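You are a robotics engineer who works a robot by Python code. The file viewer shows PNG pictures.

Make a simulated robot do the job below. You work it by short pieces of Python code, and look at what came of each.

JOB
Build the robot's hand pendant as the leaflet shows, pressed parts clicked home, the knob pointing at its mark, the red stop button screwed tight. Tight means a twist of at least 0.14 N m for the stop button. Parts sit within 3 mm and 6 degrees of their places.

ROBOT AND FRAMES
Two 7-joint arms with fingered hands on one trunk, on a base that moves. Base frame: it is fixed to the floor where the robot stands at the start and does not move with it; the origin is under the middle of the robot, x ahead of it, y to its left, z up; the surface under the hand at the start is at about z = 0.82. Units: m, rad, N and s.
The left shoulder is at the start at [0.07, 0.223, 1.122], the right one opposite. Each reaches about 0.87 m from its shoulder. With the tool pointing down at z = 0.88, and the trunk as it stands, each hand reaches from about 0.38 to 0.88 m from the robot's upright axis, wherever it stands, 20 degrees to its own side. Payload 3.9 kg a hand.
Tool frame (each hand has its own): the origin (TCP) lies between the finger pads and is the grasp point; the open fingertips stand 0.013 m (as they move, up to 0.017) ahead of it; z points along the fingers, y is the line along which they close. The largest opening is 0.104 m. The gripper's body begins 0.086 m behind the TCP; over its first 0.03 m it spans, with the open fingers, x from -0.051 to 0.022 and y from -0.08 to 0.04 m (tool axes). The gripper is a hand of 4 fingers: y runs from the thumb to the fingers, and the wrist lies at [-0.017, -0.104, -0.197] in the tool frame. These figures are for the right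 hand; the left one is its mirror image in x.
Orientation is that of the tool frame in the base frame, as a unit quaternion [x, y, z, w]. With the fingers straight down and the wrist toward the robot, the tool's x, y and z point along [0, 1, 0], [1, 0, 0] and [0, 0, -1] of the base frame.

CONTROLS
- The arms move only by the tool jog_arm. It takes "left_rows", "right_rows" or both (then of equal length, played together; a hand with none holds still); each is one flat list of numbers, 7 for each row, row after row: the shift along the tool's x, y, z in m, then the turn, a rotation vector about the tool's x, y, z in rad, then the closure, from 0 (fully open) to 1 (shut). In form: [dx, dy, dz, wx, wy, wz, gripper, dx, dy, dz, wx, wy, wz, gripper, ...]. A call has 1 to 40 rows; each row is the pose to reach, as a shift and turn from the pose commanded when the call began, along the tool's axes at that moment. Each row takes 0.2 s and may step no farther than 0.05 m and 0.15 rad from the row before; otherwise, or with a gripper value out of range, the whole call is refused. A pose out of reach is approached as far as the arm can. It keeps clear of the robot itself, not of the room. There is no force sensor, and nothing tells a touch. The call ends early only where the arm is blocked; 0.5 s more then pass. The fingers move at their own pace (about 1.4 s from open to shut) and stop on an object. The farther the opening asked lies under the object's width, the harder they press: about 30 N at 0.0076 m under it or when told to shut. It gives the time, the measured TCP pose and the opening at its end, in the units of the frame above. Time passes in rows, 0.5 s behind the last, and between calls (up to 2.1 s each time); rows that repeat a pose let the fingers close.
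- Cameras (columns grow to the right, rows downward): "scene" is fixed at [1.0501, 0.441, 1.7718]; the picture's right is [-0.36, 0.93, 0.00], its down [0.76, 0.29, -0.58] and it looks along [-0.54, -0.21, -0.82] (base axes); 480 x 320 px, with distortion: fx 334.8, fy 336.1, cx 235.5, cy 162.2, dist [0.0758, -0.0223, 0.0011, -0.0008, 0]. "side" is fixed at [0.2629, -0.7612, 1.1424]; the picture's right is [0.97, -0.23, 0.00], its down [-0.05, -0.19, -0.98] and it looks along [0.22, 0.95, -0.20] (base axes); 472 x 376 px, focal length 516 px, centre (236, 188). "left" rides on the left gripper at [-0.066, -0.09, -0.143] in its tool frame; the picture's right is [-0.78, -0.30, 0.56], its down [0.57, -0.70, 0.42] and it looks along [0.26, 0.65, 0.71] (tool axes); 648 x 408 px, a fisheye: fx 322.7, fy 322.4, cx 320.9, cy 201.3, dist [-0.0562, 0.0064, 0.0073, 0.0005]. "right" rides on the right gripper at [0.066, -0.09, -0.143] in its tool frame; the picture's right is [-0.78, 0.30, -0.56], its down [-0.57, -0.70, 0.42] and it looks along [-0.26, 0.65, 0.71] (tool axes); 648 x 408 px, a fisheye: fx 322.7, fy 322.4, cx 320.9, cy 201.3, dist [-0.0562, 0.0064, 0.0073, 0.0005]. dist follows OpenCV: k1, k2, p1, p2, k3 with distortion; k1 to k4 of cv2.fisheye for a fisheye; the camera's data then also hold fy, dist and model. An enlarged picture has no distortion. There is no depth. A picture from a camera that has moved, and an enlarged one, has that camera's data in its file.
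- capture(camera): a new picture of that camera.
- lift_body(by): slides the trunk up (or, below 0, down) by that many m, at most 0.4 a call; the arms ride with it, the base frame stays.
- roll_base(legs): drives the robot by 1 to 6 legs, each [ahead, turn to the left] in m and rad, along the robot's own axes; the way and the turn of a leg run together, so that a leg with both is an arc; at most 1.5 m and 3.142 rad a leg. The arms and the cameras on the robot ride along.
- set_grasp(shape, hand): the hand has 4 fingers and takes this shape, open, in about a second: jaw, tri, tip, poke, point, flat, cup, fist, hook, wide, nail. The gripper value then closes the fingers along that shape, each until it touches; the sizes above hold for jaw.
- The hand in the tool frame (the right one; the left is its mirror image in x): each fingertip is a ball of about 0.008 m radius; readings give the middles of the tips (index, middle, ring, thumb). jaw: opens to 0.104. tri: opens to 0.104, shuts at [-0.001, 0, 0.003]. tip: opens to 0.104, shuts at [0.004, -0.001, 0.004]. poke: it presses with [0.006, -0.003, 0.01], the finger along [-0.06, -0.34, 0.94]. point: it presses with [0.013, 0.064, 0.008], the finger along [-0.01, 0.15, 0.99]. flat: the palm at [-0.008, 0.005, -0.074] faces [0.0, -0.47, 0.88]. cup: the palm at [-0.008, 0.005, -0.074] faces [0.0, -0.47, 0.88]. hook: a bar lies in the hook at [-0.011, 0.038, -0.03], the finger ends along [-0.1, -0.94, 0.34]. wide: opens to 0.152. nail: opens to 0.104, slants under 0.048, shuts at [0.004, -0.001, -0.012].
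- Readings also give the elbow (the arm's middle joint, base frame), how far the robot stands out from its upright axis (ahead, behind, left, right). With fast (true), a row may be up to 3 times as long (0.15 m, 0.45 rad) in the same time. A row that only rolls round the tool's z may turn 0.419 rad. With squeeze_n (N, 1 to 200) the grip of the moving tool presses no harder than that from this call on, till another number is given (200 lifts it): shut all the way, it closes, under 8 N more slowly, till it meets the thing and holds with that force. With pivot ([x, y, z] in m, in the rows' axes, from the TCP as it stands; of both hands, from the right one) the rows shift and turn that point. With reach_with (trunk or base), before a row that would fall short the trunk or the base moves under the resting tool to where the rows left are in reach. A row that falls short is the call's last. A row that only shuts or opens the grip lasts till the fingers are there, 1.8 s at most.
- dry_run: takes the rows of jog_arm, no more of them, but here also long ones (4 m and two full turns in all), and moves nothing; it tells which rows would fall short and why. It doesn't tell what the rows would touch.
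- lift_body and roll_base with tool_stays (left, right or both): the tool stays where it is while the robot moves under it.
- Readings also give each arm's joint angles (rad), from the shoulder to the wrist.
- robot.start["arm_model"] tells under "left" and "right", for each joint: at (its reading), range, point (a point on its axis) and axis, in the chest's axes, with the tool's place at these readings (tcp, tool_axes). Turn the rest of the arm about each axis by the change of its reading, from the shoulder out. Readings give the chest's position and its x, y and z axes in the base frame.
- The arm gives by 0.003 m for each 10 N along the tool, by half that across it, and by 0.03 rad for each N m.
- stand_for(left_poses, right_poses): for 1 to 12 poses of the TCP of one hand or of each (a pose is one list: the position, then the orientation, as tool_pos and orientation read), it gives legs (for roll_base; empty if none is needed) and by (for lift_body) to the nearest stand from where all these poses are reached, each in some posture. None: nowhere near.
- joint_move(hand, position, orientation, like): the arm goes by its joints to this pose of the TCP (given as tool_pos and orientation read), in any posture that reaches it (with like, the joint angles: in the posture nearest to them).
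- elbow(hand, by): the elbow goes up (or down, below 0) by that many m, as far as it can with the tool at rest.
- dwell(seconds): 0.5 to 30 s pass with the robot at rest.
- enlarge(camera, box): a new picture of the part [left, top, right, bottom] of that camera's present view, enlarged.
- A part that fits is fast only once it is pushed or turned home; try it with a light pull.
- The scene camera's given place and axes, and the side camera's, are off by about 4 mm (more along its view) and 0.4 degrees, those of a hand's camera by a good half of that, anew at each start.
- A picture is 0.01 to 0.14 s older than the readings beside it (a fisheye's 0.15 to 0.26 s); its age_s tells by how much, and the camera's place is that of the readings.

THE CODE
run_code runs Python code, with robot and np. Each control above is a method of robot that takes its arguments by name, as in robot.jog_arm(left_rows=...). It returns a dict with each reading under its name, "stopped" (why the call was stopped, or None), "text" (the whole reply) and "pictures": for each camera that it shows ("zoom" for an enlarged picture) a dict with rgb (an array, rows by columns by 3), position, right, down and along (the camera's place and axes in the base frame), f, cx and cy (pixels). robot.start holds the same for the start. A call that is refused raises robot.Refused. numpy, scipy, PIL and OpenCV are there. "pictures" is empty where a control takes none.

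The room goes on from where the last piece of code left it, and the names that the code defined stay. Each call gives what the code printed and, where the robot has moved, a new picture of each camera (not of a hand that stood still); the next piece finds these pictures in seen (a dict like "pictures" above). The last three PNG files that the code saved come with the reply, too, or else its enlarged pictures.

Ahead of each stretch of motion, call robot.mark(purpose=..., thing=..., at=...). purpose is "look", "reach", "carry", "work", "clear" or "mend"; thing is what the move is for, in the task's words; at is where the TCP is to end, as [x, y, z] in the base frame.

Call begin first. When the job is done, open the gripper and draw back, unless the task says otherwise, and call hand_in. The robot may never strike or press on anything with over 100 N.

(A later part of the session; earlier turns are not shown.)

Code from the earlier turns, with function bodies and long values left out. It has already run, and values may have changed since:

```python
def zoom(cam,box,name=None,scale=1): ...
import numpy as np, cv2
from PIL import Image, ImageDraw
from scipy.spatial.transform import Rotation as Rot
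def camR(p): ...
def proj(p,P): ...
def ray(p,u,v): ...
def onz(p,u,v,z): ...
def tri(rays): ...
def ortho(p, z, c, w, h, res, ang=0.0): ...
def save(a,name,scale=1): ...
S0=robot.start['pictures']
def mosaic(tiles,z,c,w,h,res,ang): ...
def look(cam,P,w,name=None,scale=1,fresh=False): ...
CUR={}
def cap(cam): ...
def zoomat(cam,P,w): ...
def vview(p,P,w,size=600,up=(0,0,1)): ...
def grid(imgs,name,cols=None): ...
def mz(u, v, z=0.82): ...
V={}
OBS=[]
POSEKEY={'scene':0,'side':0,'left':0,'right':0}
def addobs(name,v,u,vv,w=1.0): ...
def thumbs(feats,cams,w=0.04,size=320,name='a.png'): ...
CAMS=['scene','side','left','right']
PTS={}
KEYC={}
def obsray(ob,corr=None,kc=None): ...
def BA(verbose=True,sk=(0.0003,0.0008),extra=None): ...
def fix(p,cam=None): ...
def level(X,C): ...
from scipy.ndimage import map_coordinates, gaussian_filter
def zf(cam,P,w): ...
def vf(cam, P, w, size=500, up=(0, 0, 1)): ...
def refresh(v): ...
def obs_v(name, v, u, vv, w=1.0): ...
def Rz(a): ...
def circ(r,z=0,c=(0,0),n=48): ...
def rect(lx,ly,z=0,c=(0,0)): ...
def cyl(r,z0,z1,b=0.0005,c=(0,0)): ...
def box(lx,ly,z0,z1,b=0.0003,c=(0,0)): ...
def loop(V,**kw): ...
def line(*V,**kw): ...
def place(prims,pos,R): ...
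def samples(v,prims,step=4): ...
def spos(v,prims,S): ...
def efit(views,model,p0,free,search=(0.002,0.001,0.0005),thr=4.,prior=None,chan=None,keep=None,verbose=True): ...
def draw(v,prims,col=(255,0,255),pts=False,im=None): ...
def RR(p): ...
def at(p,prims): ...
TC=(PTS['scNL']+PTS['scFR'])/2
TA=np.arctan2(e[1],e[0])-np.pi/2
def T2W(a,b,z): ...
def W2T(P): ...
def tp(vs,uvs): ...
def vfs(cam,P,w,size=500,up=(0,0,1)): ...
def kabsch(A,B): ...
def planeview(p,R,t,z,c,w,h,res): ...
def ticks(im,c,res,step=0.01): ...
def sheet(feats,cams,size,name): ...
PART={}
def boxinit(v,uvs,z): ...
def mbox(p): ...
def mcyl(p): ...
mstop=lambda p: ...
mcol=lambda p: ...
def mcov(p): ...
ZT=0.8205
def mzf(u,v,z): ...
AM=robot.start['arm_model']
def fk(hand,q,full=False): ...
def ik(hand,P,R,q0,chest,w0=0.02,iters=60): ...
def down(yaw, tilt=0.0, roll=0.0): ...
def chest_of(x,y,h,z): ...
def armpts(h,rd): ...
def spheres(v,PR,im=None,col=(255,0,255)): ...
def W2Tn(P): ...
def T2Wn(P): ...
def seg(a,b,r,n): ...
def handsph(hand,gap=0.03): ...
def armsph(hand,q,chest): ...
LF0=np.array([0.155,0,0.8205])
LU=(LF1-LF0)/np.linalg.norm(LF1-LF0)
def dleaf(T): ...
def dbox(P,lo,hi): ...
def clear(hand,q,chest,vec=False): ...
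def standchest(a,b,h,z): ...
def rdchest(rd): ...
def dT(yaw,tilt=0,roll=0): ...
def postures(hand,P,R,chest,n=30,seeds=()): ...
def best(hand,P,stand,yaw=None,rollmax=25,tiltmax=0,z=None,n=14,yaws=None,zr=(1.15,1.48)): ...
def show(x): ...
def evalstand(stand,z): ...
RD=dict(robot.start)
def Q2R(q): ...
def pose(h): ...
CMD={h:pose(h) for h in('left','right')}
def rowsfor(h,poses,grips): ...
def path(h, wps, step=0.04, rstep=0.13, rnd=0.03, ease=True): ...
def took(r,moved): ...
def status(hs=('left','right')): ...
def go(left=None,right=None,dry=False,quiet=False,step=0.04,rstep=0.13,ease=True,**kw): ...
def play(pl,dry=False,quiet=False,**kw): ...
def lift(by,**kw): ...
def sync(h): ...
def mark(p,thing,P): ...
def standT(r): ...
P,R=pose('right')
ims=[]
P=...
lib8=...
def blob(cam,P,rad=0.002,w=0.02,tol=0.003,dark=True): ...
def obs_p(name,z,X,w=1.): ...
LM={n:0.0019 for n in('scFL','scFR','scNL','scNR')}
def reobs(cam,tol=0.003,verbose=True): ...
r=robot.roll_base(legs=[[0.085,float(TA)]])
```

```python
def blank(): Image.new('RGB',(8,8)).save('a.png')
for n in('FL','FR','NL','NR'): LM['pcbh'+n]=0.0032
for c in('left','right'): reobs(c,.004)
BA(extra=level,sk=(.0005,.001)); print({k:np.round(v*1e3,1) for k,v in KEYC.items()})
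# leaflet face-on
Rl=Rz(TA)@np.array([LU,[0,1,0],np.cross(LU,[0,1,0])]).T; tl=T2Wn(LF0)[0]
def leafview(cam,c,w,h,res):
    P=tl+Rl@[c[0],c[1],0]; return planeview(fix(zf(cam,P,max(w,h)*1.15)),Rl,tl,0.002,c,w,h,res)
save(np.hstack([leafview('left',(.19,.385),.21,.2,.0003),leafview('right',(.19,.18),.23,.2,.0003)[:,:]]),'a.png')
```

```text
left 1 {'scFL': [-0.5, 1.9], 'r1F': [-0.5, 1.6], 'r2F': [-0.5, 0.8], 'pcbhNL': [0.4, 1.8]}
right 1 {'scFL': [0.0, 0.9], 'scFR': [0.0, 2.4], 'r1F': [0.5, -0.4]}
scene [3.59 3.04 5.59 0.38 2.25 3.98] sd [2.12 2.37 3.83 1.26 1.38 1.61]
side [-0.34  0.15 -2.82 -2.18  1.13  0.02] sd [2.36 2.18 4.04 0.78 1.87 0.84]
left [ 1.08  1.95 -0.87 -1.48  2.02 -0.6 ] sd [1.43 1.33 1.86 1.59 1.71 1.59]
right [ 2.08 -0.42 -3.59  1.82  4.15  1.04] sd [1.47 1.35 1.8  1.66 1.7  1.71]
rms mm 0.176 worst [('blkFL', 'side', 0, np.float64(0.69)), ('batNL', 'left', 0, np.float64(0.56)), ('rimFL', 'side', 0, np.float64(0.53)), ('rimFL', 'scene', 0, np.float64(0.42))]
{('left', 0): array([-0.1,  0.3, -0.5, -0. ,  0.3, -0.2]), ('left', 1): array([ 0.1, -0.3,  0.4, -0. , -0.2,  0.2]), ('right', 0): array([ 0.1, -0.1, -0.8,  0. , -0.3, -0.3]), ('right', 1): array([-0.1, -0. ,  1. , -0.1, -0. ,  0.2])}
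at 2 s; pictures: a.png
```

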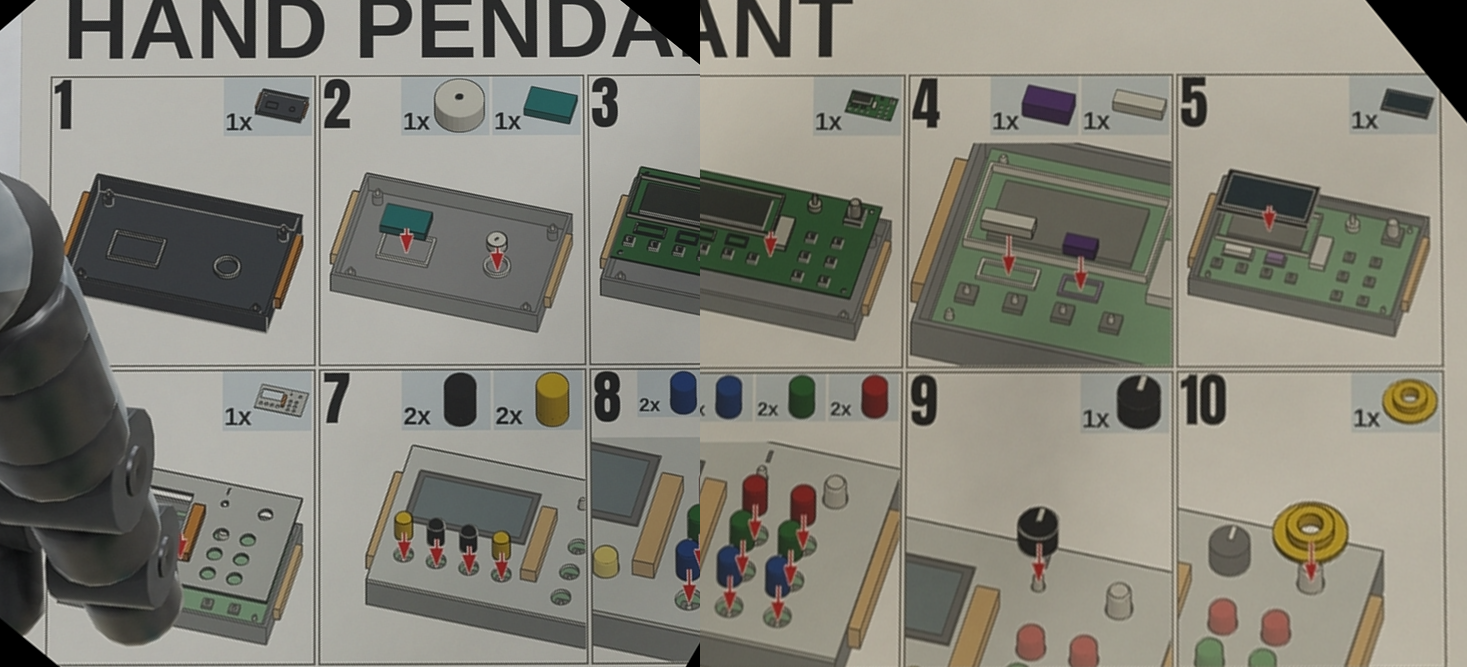

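```python
lib9=r'''
DZ=0.
def W2Tn(P): return (np.atleast_2d(np.array(P,float))-np.r_[TC[:2],DZ])@Rz(TA)
def T2Wn(P): return np.atleast_2d(np.array(P,float))@Rz(TA).T+np.r_[TC[:2],DZ]
def W2T(P): return W2Tn(P)[0]
def T2W(*P): return T2Wn(P if len(P)==3 else P[0])[0]
def level(X,C):
    r=[]
    for g,s in ((['batFL','batFR','batNL','batNR','ring'],.0003),(['blue','green','red1'],.0002),(['scFL','scFR','scNL','scNR'],.0001),(['r1F','r2F','r2N'],.0002)):
        g=[n for n in g if n in X]; m=np.mean([X[n][2] for n in g]); r+=[(X[n][2]-m)/s for n in g]
    r.append((np.linalg.norm(X['pinFL']-X['pinFR'])+np.linalg.norm(X['pinNL']-X['pinNR'])-.424)/.0003)
    r.append((np.linalg.norm(X['pcbhFL']-X['pcbhFR'])+np.linalg.norm(X['pcbhNL']-X['pcbhNR'])-.424)/.0003)
    return r
def rebase(verbose=True):
    global TC,TA,DZ
    BA(verbose,extra=level,sk=(.0006,.001))
    S=np.array([PTS['sc'+n] for n in('FL','FR','NR','NL')]); TC=S.mean(0); e=S[0]-S[1]+S[3]-S[2]; TA=np.arctan2(e[1],e[0])-np.pi/2; DZ=TC[2]-0.8333
    if verbose: print('TC',TC,'TA',np.degrees(TA),'DZ',DZ)
def toT(p):
    q=dict(p); q['position']=W2T(p['position'])
    for a in('right','down','along'): q[a]=Rz(-TA)@p[a]
    return q
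def tv(cam,PT,w,size=450,up=(0,0,1)):
    try: v=vf(cam,T2W(PT),w,size,up)
    except robot.Refused: return dict(rgb=np.zeros((size,size,3),np.uint8),cam=cam,bad=True)
    return toT(v)
def good(vs): return [v for v in vs if not v.get('bad')]
def shiftv(v,d): v['position']=v['position']+np.array(d); return v
def selfloc(views,prims,sig=0.0007,search=(.002,.001,.0005),verbose=True,**kw):
    # shift of one camera's views so that the known outlines fit
    p=efit(views,lambda p: at(p,prims),dict(x=0,y=0,z=0),['x','y','z'],search=search,prior=dict(x=sig,y=sig,z=sig),verbose=verbose,**kw)
    return -np.array([p['x'],p['y'],p['z']])
def poseT(h): P,R=pose(h); return W2T(P),Rz(-TA)@R
def cmdT(h): P,R=CMD[h]; return W2T(P),Rz(-TA)@R
def D(yaw,tilt=0,roll=0): return down(np.radians(yaw),np.radians(tilt),np.radians(roll))
def goT(left=None,right=None,**kw):
    cv=lambda ws: ws and [((T2W(w[0]) if w[0] is not None else None),(Rz(TA)@w[1] if len(w)>1 and w[1] is not None else None))+tuple(w[2:]) for w in ws]
    return go(left=cv(left),right=cv(right),**kw)
def markT(p,thing,PT): mark(p,thing,T2W(PT))
def tipsT(h): P,R=poseT(h); return np.array(RD[h+'_fingertips'])@R.T+P
'''
# keep the parts in the bench frame
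PT={}
for n,p in PART.items():
    q=dict(p); q['x'],q['y'],q['z']=W2T([p['x'],p['y'],p['z']]); q['rz']=p.get('rz',TA)-TA; PT[n]=q
open('lib9.py','w').write(lib9); exec(lib9); rebase()
for n in PTS:
    if n[:2] in('sc','pi','ba','ri','r1','r2','bu'): print(n,W2T(PTS[n]),end='; ')
mring=lambda p: at(p,[loop(circ(p['ro'],0),pol=1),loop(circ(p['ri'],0),pol=-1)])
mfence=lambda p: at(p,[loop(rect(p['ox'],p['oy'],0),pol=1),loop(rect(p['ix'],p['iy'],0),pol=-1)])
def old(z,P,w,size=600): return toT(dict(vview(fix(dict(z,key=0,Rc=camR(z))),T2W(P),w,size),cam=z['cam']))
vs=[old(V['ring'][c],(0,-.055,.83),.05) for c in CAMS]
RING=efit(vs,mring,dict(x=0,y=-.055,z=.83,ro=.0158,ri=.0125),['x','y','z','ro','ri'],search=(.001,.0005))
vs2=[old(V['bat'][c],(0,.055,.83),.09) for c in CAMS]
FEN=efit(vs2,mfence,dict(x=0,y=.055,z=.83,rz=0,ox=.0418,oy=.0618,ix=.0358,iy=.0558),['x','y','z','rz','ox','oy','ix','iy'],search=(.001,.0005))
blank()
```

```text
scene [3.67 2.66 6.54 0.23 2.29 3.9 ] sd [2.08 2.06 1.63 1.22 1.38 1.62]
side [-0.42 -0.04 -1.69 -2.11  1.07 -0.05] sd [2.26 1.85 1.61 0.76 1.88 0.82]
left [ 1.18  1.78 -0.9  -1.54  1.91 -0.57] sd [1.41 1.35 1.85 1.59 1.7  1.6 ]
right [ 1.99 -0.36 -3.61  1.99  4.07  1.15] sd [1.44 1.36 1.81 1.67 1.7  1.72]
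rms mm 0.174 worst [('blkFL', 'side', 0, np.float64(0.69)), ('batNL', 'left', 0, np.float64(0.56)), ('rimFL', 'side', 0, np.float64(0.53)), ('rimFL', 'right', 0, np.float64(0.42))]
TC [0.4427 0.1559 0.8318] TA 17.819380501430274 DZ -0.0015112209557324174
batFL [0.0209 0.0857 0.8302]; batFR [0.0209 0.0241 0.8302]; batNL [-0.0209  0.0856  0.8302]; batNR [-0.0209  0.0239  0.83  ]; buz [-0.0634 -0.1995  0.8345]; ring [ 0.0001 -0.0549  0.8302]; scFL [0.087  0.132  0.8333]; scFR [ 0.087  -0.132   0.8333]; scNL [-0.087   0.132   0.8333]; pinFL [0.0621 0.1059 0.8473]; pinFR [ 0.062  -0.1061  0.8475]; pinNL [-0.0619  0.1059  0.8474]; pinNR [-0.062  -0.1061  0.8475]; rimFL [0.0798 0.1245 0.8508]; rimFR [ 0.0801 -0.1242  0.8512]; rimNL [-0.0797  0.1247  0.8511]; rimNR [-0.0795 -0.1246  0.8514]; scNR [-0.087  -0.132   0.8333]; r1F [0.038 0.32  0.823]; r2F [0.0379 0.48   0.823 ]; r2N [-0.0981  0.4802  0.8231]; {'x': 0.0, 'y': -0.055, 'z': 0.8304, 'ro': 0.016, 'ri': 0.0124} ['scene n=484 med=0.05', 'side n=377 med=0.04', 'left n=476 med=0.04', 'right n=528 med=0.03']
{'x': 0.0001, 'y': 0.0549, 'z': 0.83, 'rz': 0.0006, 'ox': 0.0419, 'oy': 0.0618, 'ix': 0.0362, 'iy': 0.0562} ['scene n=605 med=0.05', 'side n=443 med=0.08', 'left n=605 med=0.02', 'right n=651 med=0.04']
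at 2 s; pictures: a.png
```

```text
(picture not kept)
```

```python
markT('reach','buzzer',(-.0634,-.1995,.835))
r=lift(0.18,tool_stays='both'); status()
r=robot.set_grasp(shape='tri',hand='right'); took(r,('right',)); print(RD['right_fingertips'],RD['right_finger_gap'])
goT(right=[((-.0634,-.1995,.93),D(35),.55),((-.0634,-.1995,.875),None,.58)],dry=True)
blank()
```

```text
left T [0.0257 0.4169 1.0437] err mm [-1.7  0.5  1.4] mrad [ 3. -0. -0.] gap 0.1038 q [-0.335, 0.611, 0.461, 2.334, 0.794, -1.457, 0.058] {'leaf': 0.181, 'wall': 0.096, 'fence': 0.718, 'table': 0.249, 'body': 0.178} chest z 1.3021
right T [0.1102 0.0673 1.1151] err mm [ 0.2 -1.4 -0.9] mrad [-0. -3.  0.] gap 0.1035 q [1.642, 0.583, -1.34, 1.724, -2.075, 1.457, -1.618] {'leaf': 0.142, 'wall': 0.425, 'fence': 0.215, 'table': 0.403, 'body': 0.164} chest z 1.3021
[[0.0119, 0.0585, 0.0029], [-0.0112, 0.06, 0.0041], [-0.03, -0.0072, -0.0477], [-0.0003, -0.0596, 0.001]] 0.1037
13 rows: every row is in reach
right fingertips at the last pose, as now bent (base frame): [[0.47, 0.0, 0.872], [0.489, -0.013, 0.871], [0.464, -0.078, 0.923], [0.408, -0.102, 0.874]]
at 6 s; pictures: scene, side, a.png
```

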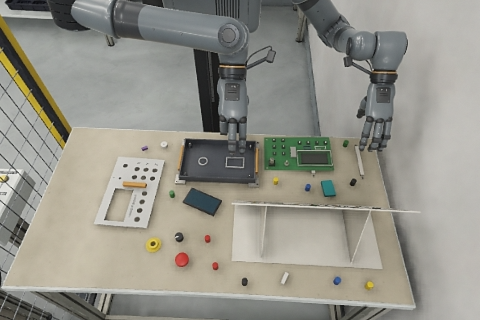

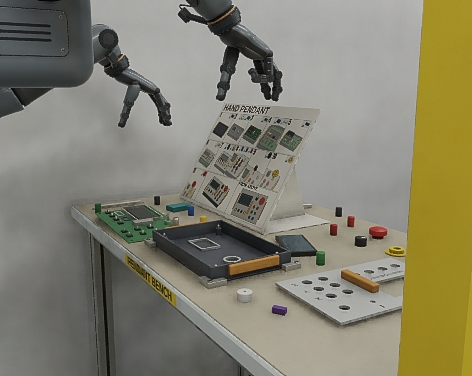

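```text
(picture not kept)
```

```python
cz=fix(dict(c if isinstance(c,dict) else {},key=0)) if False else None
r0=fix(dict(S0['right'],key=0),'right')
for uv in [(296,126),(300,132),(305,118),(308,60),(303,100)]: print(uv,W2T(onz(r0,*uv,0.0)))
o,d=ray(fix(S0['side'],'side'),412,188); o=W2T(o); d=Rz(-TA)@d
for b in(-.56,-.6,-.65): print(o+d*(b-o[1])/d[1])
ims=[tv('right',(0.0,-.62,.9),1.3,600),tv('scene',(-.15,-.6,.95),.6,600)]
grid(ims,'a.png')
for uv in [(70,125),(30,55),(62,145),(0,60)]:
    o,d=ray(fix(S0['scene'],'scene'),*uv); o=W2T(o); d=Rz(-TA)@d; print(uv,[ (o+d*(b-o[1])/d[1]).round(3) for b in(-.58,-.62)])
```

```text
(296, 126) [ 1.3908 -0.5781  0.0015]
(300, 132) [ 1.3567 -0.6104  0.0015]
(305, 118) [ 1.4997 -0.6337  0.0015]
(308, 60) [ 2.1871 -0.5982  0.0015]
(303, 100) [ 1.6646 -0.6027  0.0015]
[-0.1407 -0.56    1.0654]
[-0.1889 -0.6     1.0776]
[-0.2491 -0.65    1.0928]
(70, 125) [array([-0.169, -0.58 ,  0.793]), array([-0.219, -0.62 ,  0.735])]
(30, 55) [array([-0.182, -0.58 ,  1.096]), array([-0.232, -0.62 ,  1.056])]
(62, 145) [array([-0.076, -0.58 ,  0.788]), array([-0.121, -0.62 ,  0.73 ])]
(0, 60) [array([-0.068, -0.58 ,  1.165]), array([-0.112, -0.62 ,  1.129])]
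at 6 s; pictures: a.png
```

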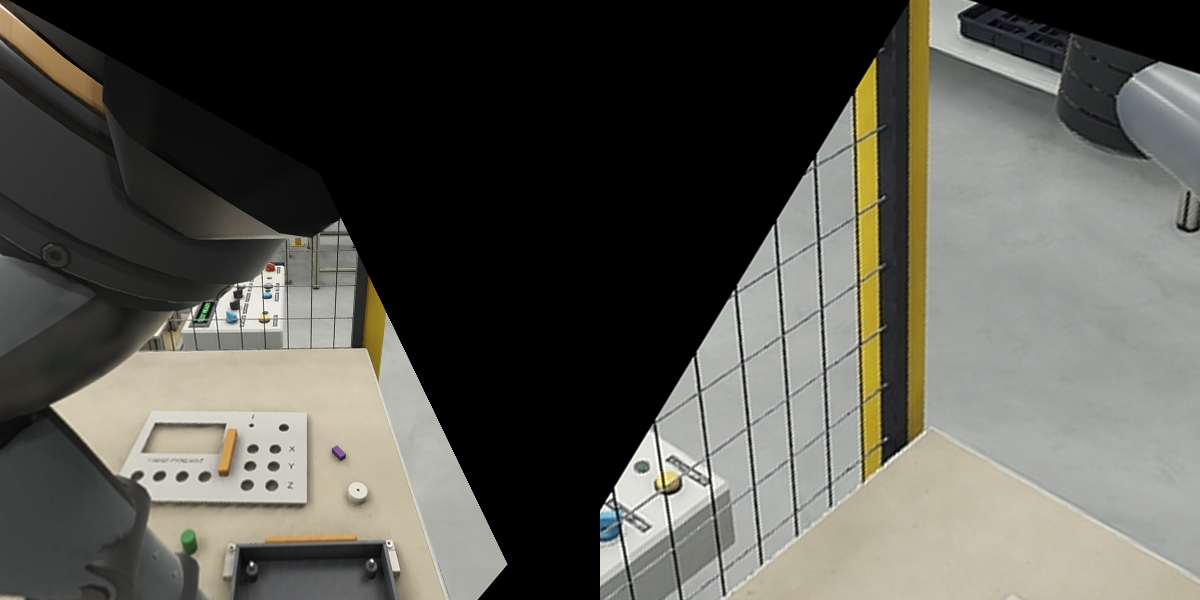

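```python
def sim(h,wps,q=None,chest=None,verbose=True,step=.04):
    ws=[((T2W(w[0]) if w[0] is not None else None),(Rz(TA)@w[1] if len(w)>1 and w[1] is not None else None))+tuple(w[2:]) for w in wps]
    ps,_=path(h,ws,step); q=np.array(RD[h+'_joint angles']) if q is None else q; ch=chest or rdchest(RD); m={}; em=0
    for P,R in ps:
        q,e=ik(h,P,R,q,ch); em=max(em,e)
        for k,v in clear(h,q,ch).items(): m[k]=min(m.get(k,9),v)
    if verbose: print('sim',h,len(ps),'rows err %.4f'%em,m,np.round(q,2))
    return q,m
w=[((-.0634,-.1995,.93),D(35),.55),((-.0634,-.1995,.872),None,.58)]
q,m=sim('right',w)
if min(m.values())>0.04:
    goT(right=w); print(RD['right_fingertips']); reobs('right')
    grid([tv(c,(-.0634,-.1995,.85),.09) for c in('right','side','scene')],'a.png',3)
```

```text
sim right 13 rows err 0.0001 {'leaf': 0.143, 'wall': 0.435, 'fence': -0.025, 'table': 0.16, 'body': 0.062} [ 0.71  1.5  -1.46  2.35 -2.83  0.56 -2.09]
at 6 s; pictures: none, as the robot has not moved
```

```python
lib10=r'''
def sweep(h,P,R,q0,ch,ds=0.06,n=150):
    rg=np.array(AM[h]['range']); q0,e=ik(h,P,R,q0,ch)
    if e>1e-3: return []
    out=[q0]
    for sg in(1,-1):
        q=q0.copy(); last=None; L=[]
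        for k in range(n):
            p,r,pts,axs=fk(h,q,True); J=np.vstack([np.cross(axs,p-pts).T,0.3*axs.T]); nv=np.linalg.svd(J)[2][-1]
            if last is None: nv=nv*sg*np.sign(nv[2] or 1)
            elif nv@last<0: nv=-nv
            last=nv; qn=q+ds*nv
            if (qn<rg[:,0]+.04).any() or (qn>rg[:,1]-.04).any(): break
            q,e=ik(h,P,R,qn,ch,w0=.005)
            if e>1e-3: break
            L.append(q)
            if k>10 and np.linalg.norm(q-q0)<ds*.8: return out+L
        out=out+L if sg==1 else L[::-1]+out
    return out
def elbT(h,q,ch): return W2T(ch[1]@fk(h,q,True)[2][3]+ch[0])
def margin(h,q): rg=np.array(AM[h]['range']); return np.minimum(q-rg[:,0],rg[:,1]-q).min()
def families(h,PT_,RT,ch=None,n=30,every=6):
    ch=ch or rdchest(RD); P=T2W(PT_); R=Rz(TA)@RT; F=[]
    for o in postures(h,P,R,ch,n,seeds=[np.array(RD[h+'_joint angles'])]):
        if any(np.linalg.norm(np.array(f)-o[2],axis=1).min()<.25 for f in F): continue
        f=sweep(h,P,R,o[2],ch)
        if f: F.append(f)
    if every:
        for i,f in enumerate(F):
            print('family',i)
            for q in f[::every]:
                c=clear(h,q,ch); k=min(c,key=c.get); print('  ',np.round(q,2),'elb',elbT(h,q,ch).round(2),k,c[k],'m %.2f'%margin(h,q))
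    return F
def jsim(h,q0,q1,ch=None,n=25,verbose=True):
    ch=ch or rdchest(RD); m={}; Ps=[]
    for t in np.linspace(0,1,n):
        q=np.array(q0)*(1-t)+np.array(q1)*t
        for k,v in clear(h,q,ch).items(): m[k]=min(m.get(k,9),v)
        Ps.append(W2T(ch[1]@fk(h,q)[0]+ch[0]))
    if verbose: print('jsim',m,'tcp',np.round(Ps[::4],2).tolist())
    return m,np.array(Ps)
'''
open('lib10.py','w').write(lib10); exec(lib10)
print(RD['right_joint angles'],elbT('right',RD['right_joint angles'],rdchest(RD)))
F=families('right',(-.0634,-.1995,.872),D(35))
```

```text
[1.644, 0.583, -1.339, 1.724, -2.073, 1.459, -1.62] [-0.0133 -0.2869  1.3668]
family 0
   [ 1.34  1.35 -2.51  2.26 -0.67 -0.62  2.09] elb [-0.15 -0.49  1.33] fence 0.007 m 0.05
   [ 1.14  1.43 -2.31  2.29 -0.6  -0.58  1.91] elb [-0.18 -0.51  1.31] fence -0.009 m 0.23
   [ 0.92  1.48 -2.09  2.31 -0.52 -0.56  1.75] elb [-0.2  -0.52  1.3 ] fence -0.019 m 0.21
   [ 0.7   1.5  -1.86  2.32 -0.44 -0.56  1.6 ] elb [-0.23 -0.53  1.28] fence -0.025 m 0.19
   [ 0.48  1.5  -1.63  2.34 -0.36 -0.55  1.45] elb [-0.25 -0.53  1.27] fence -0.02 m 0.17
   [ 0.27  1.48 -1.4   2.35 -0.27 -0.56  1.3 ] elb [-0.27 -0.53  1.25] fence -0.004 m 0.16
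   [ 0.07  1.43 -1.19  2.36 -0.17 -0.58  1.13] elb [-0.3  -0.53  1.24] fence 0.018 m 0.15
   [-0.12  1.35 -0.99  2.38 -0.06 -0.61  0.93] elb [-0.33 -0.53  1.22] fence 0.046 m 0.14
   [-0.28  1.24 -0.82  2.39  0.05 -0.65  0.72] elb [-0.36 -0.52  1.19] fence 0.08 m 0.13
   [-0.41  1.09 -0.67  2.4   0.15 -0.72  0.48] elb [-0.39 -0.49  1.16] body 0.071 m 0.12
   [-0.51  0.9  -0.56  2.41  0.23 -0.81  0.24] elb [-0.43 -0.46  1.13] body 0.065 m 0.11
   [-0.58  0.69 -0.47  2.41  0.28 -0.91  0.  ] elb [-0.46 -0.41  1.1 ] body 0.063 m 0.10
   [-0.63  0.45 -0.4   2.41  0.3  -1.01 -0.23] elb [-0.48 -0.35  1.08] body 0.055 m 0.11
   [-0.67  0.2  -0.34  2.4   0.28 -1.12 -0.45] elb [-0.49 -0.28  1.07] body 0.041 m 0.11
   [-0.7  -0.05 -0.29  2.39  0.24 -1.22 -0.67] elb [-0.48 -0.21  1.06] body -0.005 m 0.12
   [-0.71 -0.31 -0.23  2.38  0.17 -1.31 -0.89] elb [-0.46 -0.14  1.07] body -0.067 m 0.09
family 1
   [ 2.9   2.49  2.21  2.26 -0.1  -0.53  0.86] elb [-0.34 -0.5   1.23] fence 0.07 m 0.07
family 2
   [-0.49  0.88 -0.21  2.23 -2.37  0.8   2.94] elb [-0.42 -0.46  1.13] body 0.081 m 0.06
   [-0.57  0.65 -0.11  2.22 -2.38  0.9   2.73] elb [-0.45 -0.41  1.1 ] body 0.081 m 0.28
   [-0.63  0.4  -0.03  2.22 -2.42  1.02  2.51] elb [-0.47 -0.35  1.08] body 0.081 m 0.29
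   [-0.66  0.15  0.04  2.23 -2.48  1.13  2.31] elb [-0.48 -0.28  1.06] body 0.059 m 0.28
   [-0.69 -0.11  0.1   2.24 -2.55  1.23  2.1 ] elb [-0.48 -0.21  1.06] body -0.007 m 0.27
family 3
   [ 0.66  1.51 -1.41  2.34 -2.81  0.56 -2.13] elb [-0.22 -0.53  1.29] fence -0.025 m 0.05
   [ 0.44  1.5  -1.18  2.33 -2.72  0.55 -2.28] elb [-0.24 -0.53  1.27] fence -0.022 m 0.14
   [ 0.22  1.46 -0.96  2.31 -2.64  0.56 -2.43] elb [-0.27 -0.53  1.26] fence -0.008 m 0.21
   [ 0.02  1.4  -0.74  2.28 -2.56  0.58 -2.61] elb [-0.29 -0.53  1.24] fence 0.016 m 0.23
   [-0.17  1.3  -0.55  2.26 -2.48  0.61 -2.81] elb [-0.33 -0.53  1.21] fence 0.048 m 0.20
at 6 s; pictures: none, as the robot has not moved
```

```python
q0=np.array(RD['right_joint angles']); ch=rdchest(RD)
for yaw in(35,60):
    P=T2W(-.0634,-.1995,.90); R=Rz(TA)@D(yaw)
    f=sweep('right',P,R,[-0.41,1.09,-0.67,2.4,0.15,-0.72,0.48],ch)
    for q in f[::5]:
        if -0.6<q[0]<0.0:
            print(yaw,np.round(q,2),elbT('right',q,ch).round(2),clear('right',q,ch)); jsim('right',q0,q)
```

```text
35 [-0.42  1.14 -0.63  2.48  0.19 -0.76  0.5 ] [-0.39 -0.5   1.18] {'leaf': 0.301, 'wall': 0.736, 'fence': 0.114, 'table': 0.18, 'body': 0.065}
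jsim {'leaf': 0.143, 'wall': 0.425, 'fence': 0.032, 'table': 0.176, 'body': 0.065} tcp [[0.11, 0.07, 1.12], [-0.01, 0.13, 1.1], [-0.04, 0.15, 1.17], [0.03, 0.1, 1.21], [0.1, -0.01, 1.15], [0.07, -0.12, 1.02], [-0.06, -0.2, 0.9]]
at 6 s; pictures: none, as the robot has not moved
```

```python
res=[]
for yaw in(20,40,60,80,100):
    P=T2W(-.0634,-.1995,.878); R=Rz(TA)@D(yaw)
    for f in families('right',(-.0634,-.1995,.878),D(yaw),every=0,n=16):
        for q in f[::3]:
            if q[0]<0.3 and abs(q[4])<1.5:
                m,Ps=jsim('right',q0,q,verbose=False,n=16)
                res.append((min(m.values()),np.linalg.norm(np.diff(Ps,axis=0),axis=1).sum(),yaw,q,m,Ps[:,2].max()))
res.sort(key=lambda r:-min(r[0],.06)+.02*r[1])
for r in res[:10]: print(round(r[0],3),round(r[1],2),r[2],np.round(r[3],2),r[4],round(r[5],2))
```

```text
0.066 1.0 40 [-0.51  0.89 -0.51  2.43  0.35 -0.83  0.09] {'leaf': 0.143, 'wall': 0.401, 'fence': 0.066, 'table': 0.169, 'body': 0.071} 1.25
0.07 1.07 40 [-0.54  0.78 -0.46  2.43  0.38 -0.89 -0.03] {'leaf': 0.143, 'wall': 0.391, 'fence': 0.082, 'table': 0.17, 'body': 0.07} 1.27
0.069 1.13 40 [-0.57  0.67 -0.42  2.43  0.39 -0.95 -0.14] {'leaf': 0.143, 'wall': 0.381, 'fence': 0.1, 'table': 0.161, 'body': 0.069} 1.29
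0.075 1.17 60 [-0.46  0.82 -0.38  2.41  0.78 -0.99 -0.47] {'leaf': 0.143, 'wall': 0.388, 'fence': 0.075, 'table': 0.167, 'body': 0.106} 1.31
0.066 1.19 40 [-0.6   0.55 -0.39  2.43  0.39 -1.02 -0.25] {'leaf': 0.143, 'wall': 0.371, 'fence': 0.119, 'table': 0.151, 'body': 0.066} 1.31
0.094 1.23 60 [-0.48  0.69 -0.33  2.4   0.76 -1.08 -0.56] {'leaf': 0.143, 'wall': 0.377, 'fence': 0.094, 'table': 0.166, 'body': 0.103} 1.33
0.06 1.25 40 [-0.62  0.43 -0.36  2.42  0.39 -1.08 -0.36] {'leaf': 0.143, 'wall': 0.362, 'fence': 0.139, 'table': 0.142, 'body': 0.06} 1.33
0.057 1.12 60 [-0.42  0.93 -0.43  2.41  0.78 -0.91 -0.39] {'leaf': 0.143, 'wall': 0.399, 'fence': 0.057, 'table': 0.168, 'body': 0.106} 1.29
0.098 1.29 60 [-0.5   0.57 -0.29  2.4   0.73 -1.17 -0.64] {'leaf': 0.143, 'wall': 0.367, 'fence': 0.114, 'table': 0.155, 'body': 0.098} 1.35
0.06 1.32 100 [-0.18  0.86 -0.38  2.26  1.26 -1.34 -1.11] {'leaf': 0.133, 'wall': 0.376, 'fence': 0.06, 'table': 0.165, 'body': 0.161} 1.36
at 6 s; pictures: none, as the robot has not moved
```

```python
def jm(h,PT_,RT,like):
    P=T2W(PT_); R=Rz(TA)@RT
    r=robot.joint_move(hand=h,position=[float(x) for x in P],orientation=[float(x) for x in Rot.from_matrix(R).as_quat()],like=[float(x) for x in like])
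    took(r,(h,)); CMD[h]=(P,R); status((h,)); return r
q,e=ik('right',T2W(-.0634,-.1995,.882),Rz(TA)@D(42),[-0.52,0.85,-0.49,2.43,0.36,-0.85,0.05],ch); print(q,e); jsim('right',q0,q)
r=jm('right',(-.0634,-.1995,.882),D(42),q); print(r['text'][:300]); print(RD['time_s'],elbT('right',RD['right_joint angles'],rdchest(RD)))
reobs('right')
grid([tv(c,(-.0634,-.1995,.85),.14) for c in('right','side','scene')],'a.png',3)
```

```text
[-0.5088  0.8861 -0.488   2.4388  0.4065 -0.8505  0.0234] 8.952165365200103e-06
jsim {'leaf': 0.143, 'wall': 0.399, 'fence': 0.066, 'table': 0.174, 'body': 0.073} tcp [[0.11, 0.07, 1.12], [-0.03, 0.15, 1.11], [-0.06, 0.17, 1.21], [0.04, 0.1, 1.26], [0.13, -0.02, 1.18], [0.1, -0.13, 1.01], [-0.06, -0.2, 0.88]]
right T [-0.0638 -0.1995  0.8827] err mm [-0.4 -0.   0.7] mrad [0. 0. 1.] gap 0.1036 q [-0.513, 0.885, -0.485, 2.442, 0.408, -0.853, 0.021] {'leaf': 0.297, 'wall': 0.733, 'fence': 0.166, 'table': 0.174, 'body': 0.073} chest z 1.3016
time_s: 10.2
left_tool_pos: [0.3401, 0.5605, 1.042]
left_orientation: [0.591, 0.807, 0.0, 0.0]
left_finger_gap: 0.1038
left_shape: jaw
left_fingertips: [[-0.0125, 0.0584, 0.0034], [0.0109, 0.0602, 0.0032], [0.0346, 0.0602, 0.0005], [0.0, -0.0591, 0.0013]]
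left_joint angles: [-0.335, 0.611, 0.464, 2.
10.2 [-0.4283 -0.4582  1.1301]
right 4 {'scNR': [-0.8, 0.3]}
at 11 s; pictures: scene, right, side, a.png
```

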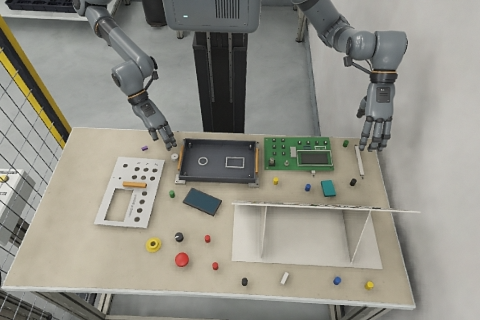

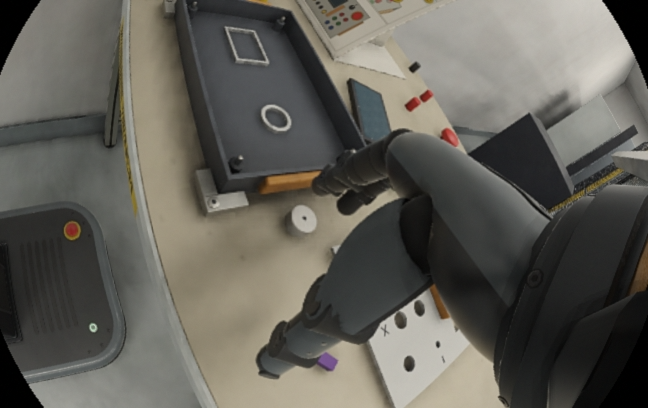

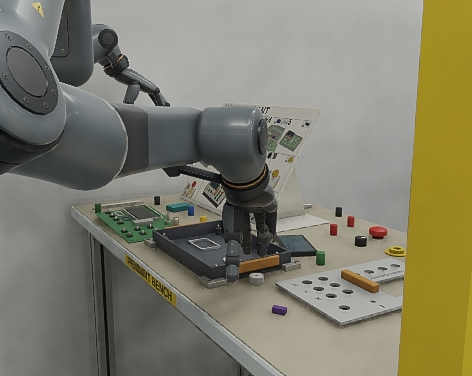

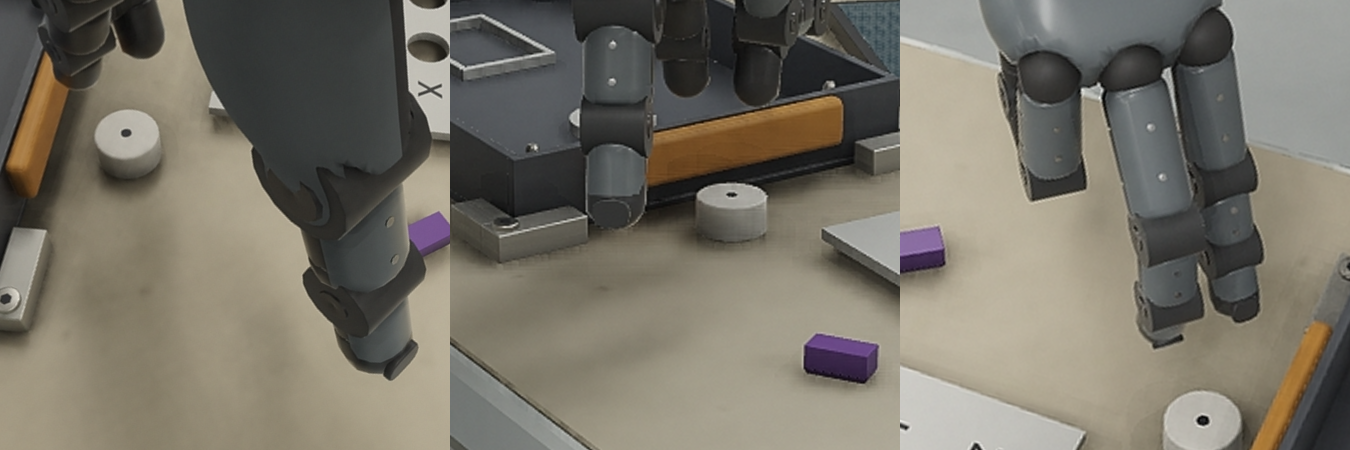

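```python
def obsT(name,v,XT,w=1.):
    # v: view from tv(); XT a point in the bench frame seen at its place in this view
    u=proj(v,XT)[0]; z=v['raw']; P,wd,size,up=v['aim']; vw=vview(fix(z),P,wd,8,up); vw.update(f=v['f'],cx=v['cx'],cy=v['cy'])
    o,d=ray(vw,*u); obs_p(name,z,o+d,w)
def seats(cam,which=('ring','fence')):
    if 'ring' in which:
        v=tv(cam,(0,-.055,.83),.05); p=efit([v],mring,RING,['x','y'],search=(.002,.001,.0005)); obsT('ring',v,[p['x'],p['y'],p['z']-.0002],1.5)
    if 'fence' in which:
        v=tv(cam,(0,.055,.83),.09); p=efit([v],mfence,FEN,['x','y','rz'],search=(.002,.001,.0005))
        for n,X in zip(('FL','NL','NR','FR'),at(p,[loop(rect(.0418,.0617,.0001))])[0]['V']): obsT('bat'+n,v,X,.7)
seats('right')
v=tv('right',(-.0634,-.1995,.83),.04); print(blob('right',PTS['buz'],.002,tol=.005) is not None)
mbuz=lambda p: at(p,[cyl(.012,0.001,.0135,.001),loop(circ(.002,.0137),pol=-1)])
p=efit([v],mbuz,dict(x=-.0634,y=-.1995,z=.8208),['x','y'],search=(.003,.001,.0005)); obsT('buz',v,[p['x'],p['y'],.8345])
rebase(); print({k:np.round(v*1e3,1) for k,v in KEYC.items()})
def tipview(h,cam,PT_,w,size=450):
    v=tv(cam,PT_,w,size); return spheres(v,[(t,.008) for t in tipsT(h)])
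tt=tipsT('right'); print(tt)
grid([draw(v,mbuz(p)),tipview('right','side',tt[3],.05),tipview('right','right',tt[3],.05),tipview('right','right',tt[0],.05)],'a.png',4)
```

```text
{'x': -0.0008, 'y': -0.0549} ['right n=334 med=0.02']
{'x': -0.0009, 'y': 0.055, 'rz': 0.0021} ['right n=384 med=0.03']
False
Traceback (most recent call last):
  File "code40", line 15, in <module>
    p=efit([v],mbuz,dict(x=-.0634,y=-.1995,z=.8208),['x','y'],search=(.003,.001,.0005)); obsT('buz',v,[p['x'],p['y'],.8345])
ValueError: need at least one array to concatenate
at 11 s; pictures: 280_zoom.png, 281_zoom.png, 282_zoom.png
```

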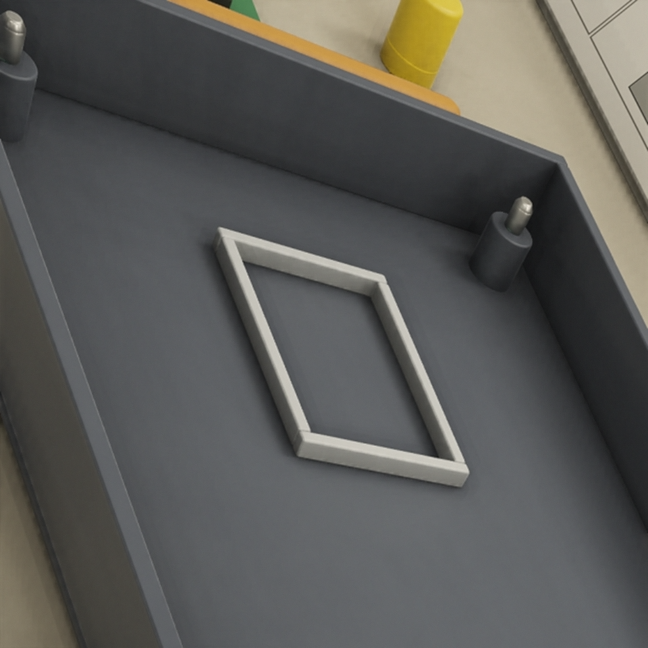

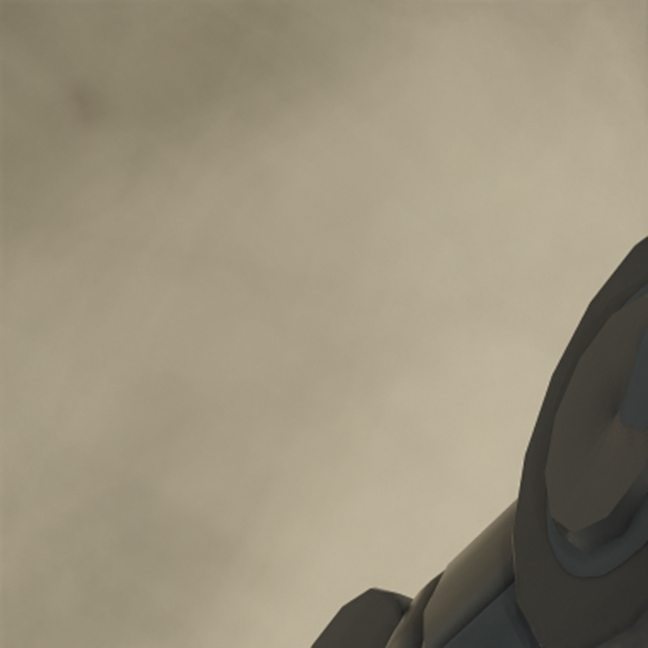

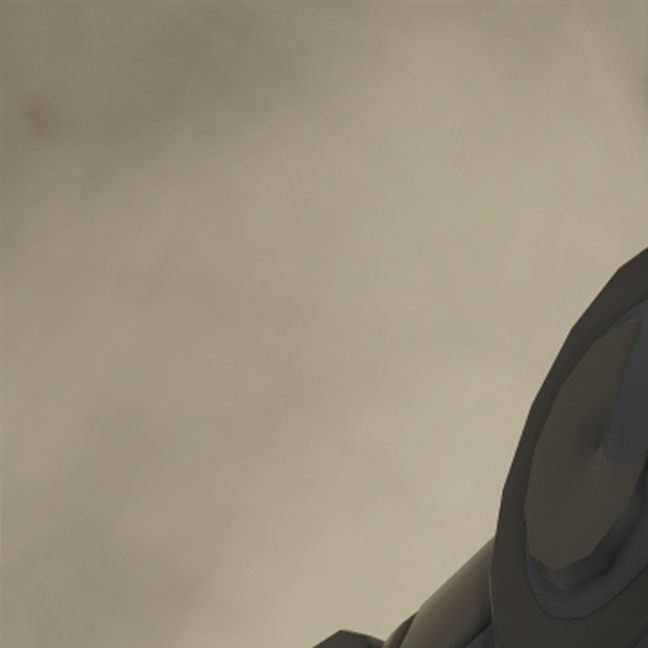

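```python
print(r['text'][-700:])
a0=S0['scene']['rgb'].astype(float); a1=cap('scene')['rgb'].astype(float)
d=np.abs(gaussian_filter(a1-a0,(.7,.7,0))).max(2)
im=np.vstack([a1[120:300,60:330].astype(np.uint8),np.repeat(np.clip(d*4,0,255)[120:300,60:330,None],3,2).astype(np.uint8)])
save(im,'a.png',2.6)
X=onz(toT(fix(dict(CUR['scene'],key=0),'scene')),175,156,.834); print(X)
vs=[tv(c,X-[0,0,.005],.05,380) for c in('right','side','scene')]
p=efit(vs,mbuz,dict(x=X[0],y=X[1],z=.8208),['x','y'],search=(.005,.002,.001)); p=efit(vs,mbuz,p,['x','y','z'],search=(.001,.0005))
grid([draw(v,mbuz(p)) for v in vs],'b.png',3)
```

```text
0.611, 0.464, 2.337, 0.798, -1.461, 0.059]
left_elbow: [-0.0375, 0.3904, 1.0786]
right_tool_pos: [0.443, -0.0536, 0.8812]
right_orientation: [0.26, 0.966, 0.0, 0.0]
right_finger_gap: 0.1036
right_shape: tri
right_fingertips: [[0.0119, 0.0585, 0.0029], [-0.0112, 0.06, 0.0041], [-0.03, -0.0073, -0.0538], [-0.0003, -0.0596, 0.001]]
right_joint angles: [-0.513, 0.885, -0.485, 2.442, 0.408, -0.853, 0.021]
right_elbow: [0.1742, -0.4099, 1.1301]
trunk travel left (down, up): [-0.755, 0.185]
robot x, y, heading: [0.0828, 0.0107, 0.306]
stands out: [0.488, 0.243, 0.496, 0.509]
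chest position: [0.0821, 0.012, 1.3016]
chest axes: [[0.9531, 0.3025, 0.0], [-0.3025, 0.9531, -0.0001], [-0.0001, 0.0, 1.0]]
[-0.0133 -0.1526  0.834 ]
{'x': -0.0121, 'y': -0.1538} ['right n=17 med=0.71', 'side n=175 med=0.08', 'scene n=190 med=0.05']
{'x': -0.0121, 'y': -0.1538, 'z': 0.8209} ['right n=8 med=0.16', 'side n=176 med=0.06', 'scene n=190 med=0.05']
at 11 s; pictures: a.png, b.png
```

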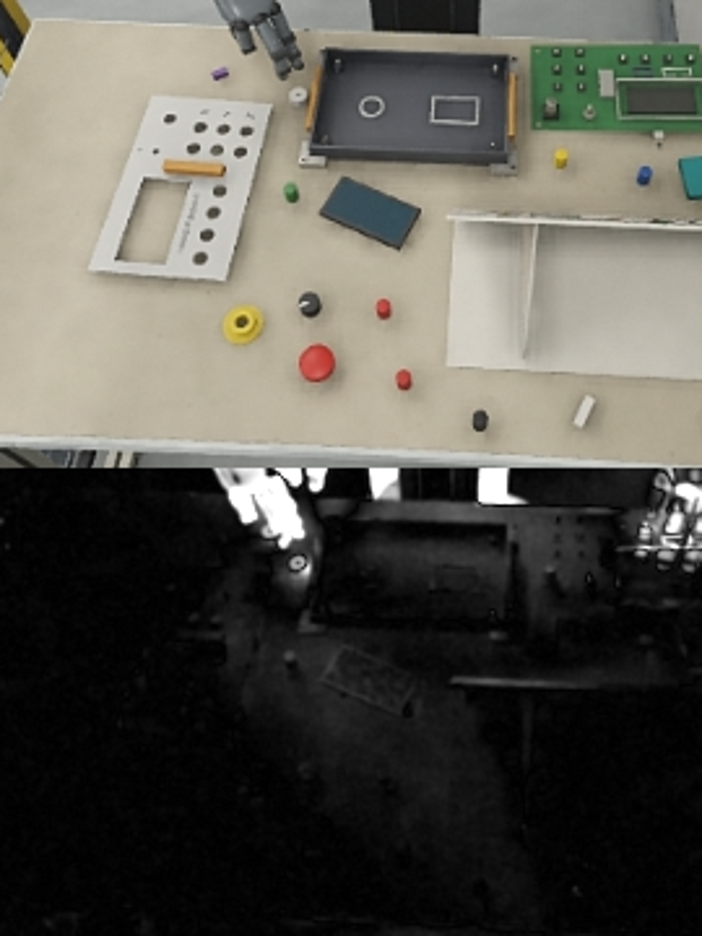

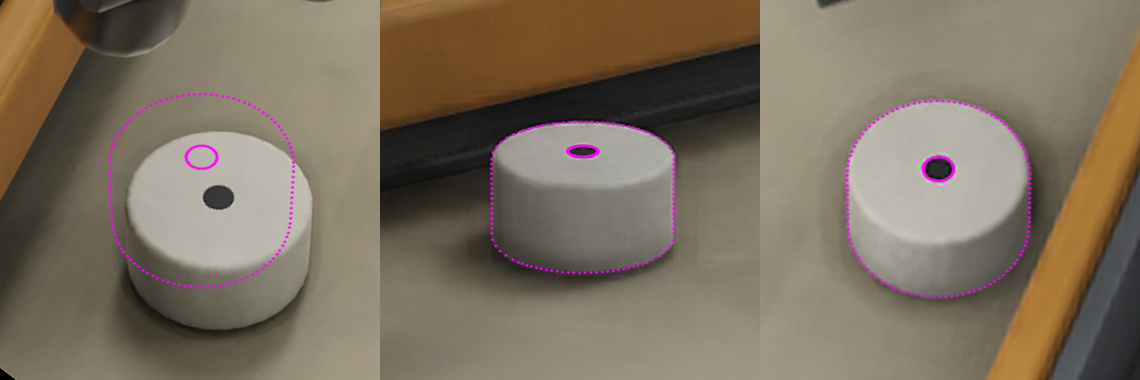

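```python
LM.pop('buz',None); OBS[:]=[o for o in OBS if not(o['n']=='buz' and o['cam']=='right' and o['key']>0)]
rebase(False); print({k:np.round(v*1e3,1) for k,v in KEYC.items()})
print({c:cap(c)['age_s'] for c in CAMS})
vs=[tv(c,(-.012,-.154,.828),.05,380) for c in('right','side','scene')]
BZ=efit(vs[1:],mbuz,p,['x','y','z'],search=(.001,.0005))
bump=lambda p: at(p,[box(p['lx'],p['ly'],0,p['h'],.002)])
vb_=[tv(c,(0,-.13,.84),.14,500) for c in('right','side','scene')]
pb=efit(vb_,bump,dict(x=0,y=-.129,z=.832,lx=.11,ly=.008,h=.018),['x','y','z','lx','ly','h'],search=(.003,.002,.001))
grid([draw(v,bump(pb)) for v in vb_],'a.png',3)
w=[((BZ['x'],BZ['y'],.872),D(-10),.58)]
q,m=sim('right',w); q,m=sim('right',w+[((BZ['x'],BZ['y'],.835),None),((BZ['x'],BZ['y'],.885),None),((0,-.055,.885),D(20)),((0,-.055,.84),None)])
```

```text
{('left', 0): array([-0.1,  0.4, -0.5, -0.1,  0.2, -0.2]), ('left', 1): array([ 0.1, -0.4,  0.4,  0. , -0.1,  0.2]), ('right', 0): array([ 0.1, -0. , -1. ,  0.1, -0.2, -0.2]), ('right', 1): array([-0.2, -0. ,  1.1, -0.1,  0.1,  0.2]), ('right', 4): array([ 0.1,  0. ,  0. ,  0.1, -0.1, -0.1])}
{'scene': 0.056, 'side': 0.054, 'left': 0.227, 'right': 0.199}
{'x': -0.0121, 'y': -0.1538, 'z': 0.8209} ['side n=179 med=0.05', 'scene n=190 med=0.04']
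{'x': 0.0028, 'y': -0.1289, 'z': 0.8338, 'lx': 0.1114, 'ly': 0.0078, 'h': 0.0169} ['right n=102 med=0.33', 'side n=158 med=0.05', 'scene n=158 med=0.05']
sim right 9 rows err 0.0000 {'leaf': 0.241, 'wall': 0.63, 'fence': 0.173, 'table': 0.141, 'body': 0.02} [-0.5   0.13 -0.66  2.16 -0.57 -1.16  0.72]
sim right 16 rows err 0.0000 {'leaf': 0.143, 'wall': 0.587, 'fence': 0.174, 'table': 0.117, 'body': 0.014} [-0.3   0.2  -0.79  2.01 -0.3  -1.05  0.42]
at 11 s; pictures: a.png
```

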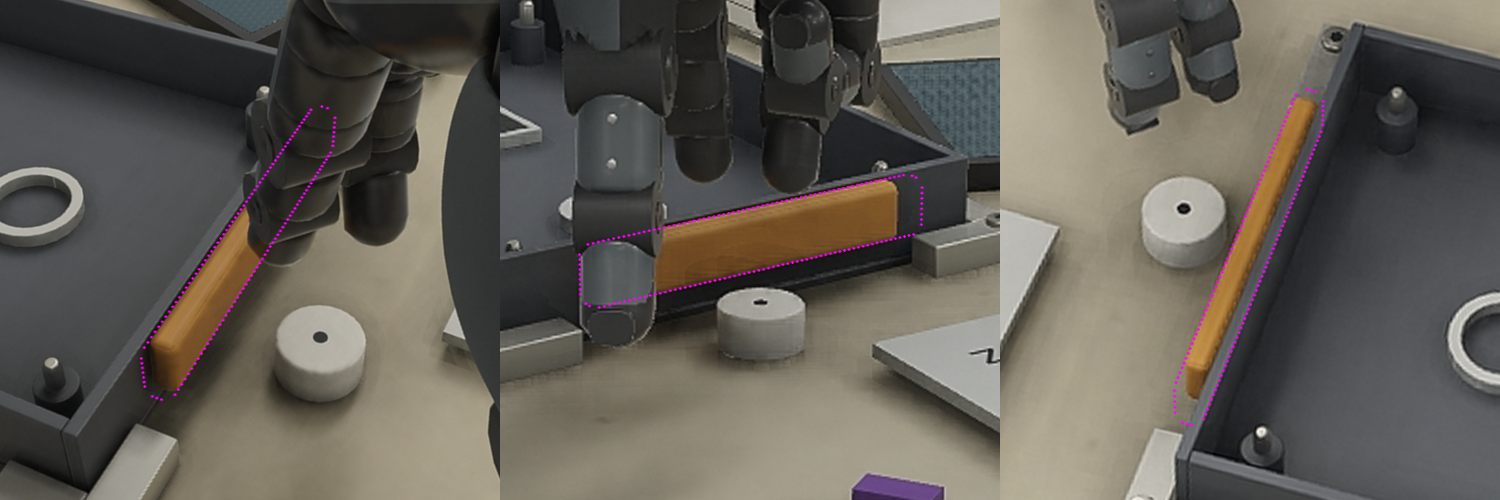

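```python
markT('reach','buzzer',(BZ['x'],BZ['y'],.835))
goT(right=[((BZ['x'],BZ['y'],.870),D(-10),.60)]); print(np.array(RD['right_fingertips']),RD['time_s'])
vs=[tv(c,(BZ['x'],BZ['y'],.828),.05,380) for c in('right','side','scene')]
for v in vs:
    try: efit([v],mbuz,BZ,['x','y'],search=(.002,.001,.0005))
    except Exception as e: print(e)
print(tipsT('right'))
grid([draw(v,mbuz(BZ)) for v in vs]+[tipview('right',c,(BZ['x'],BZ['y'],.86),.09,380) for c in('right','side','scene')],'a.png',3)
```

```text
right T [-0.0135 -0.1537  0.8697] err mm [-1.4  0.  -0.3] mrad [-1. -3. -2.] gap 0.0444 q [-0.471, 0.218, -0.684, 2.162, -0.55, -1.183, 0.801] {'leaf': 0.242, 'wall': 0.631, 'fence': 0.283, 'table': 0.136, 'body': 0.026} chest z 1.3016
[[ 0.009   0.0292  0.0045]
 [-0.0111  0.029   0.0037]
 [-0.03   -0.0073 -0.0538]
 [-0.0001 -0.032   0.0026]] 12.8
{'x': -0.0114, 'y': -0.1538} ['right n=190 med=0.09']
{'x': -0.0121, 'y': -0.1537} ['side n=176 med=0.04']
{'x': -0.0121, 'y': -0.1538} ['scene n=126 med=0.09']
[[ 0.0168 -0.15    0.8652]
 [ 0.0131 -0.1697  0.866 ]
 [-0.0261 -0.1819  0.9234]
 [-0.0451 -0.1482  0.867 ]]
Traceback (most recent call last):
  File "code43", line 9, in <module>
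    grid([draw(v,mbuz(BZ)) for v in vs]+[tipview('right',c,(BZ['x'],BZ['y'],.86),.09,380) for c in('right','side','scene')],'a.png',3)
                                         ^^^^^^^
NameError: name 'tipview' is not defined
at 13 s; pictures: scene, right, side, 299_zoom.png, 301_zoom.png, 303_zoom.png
```

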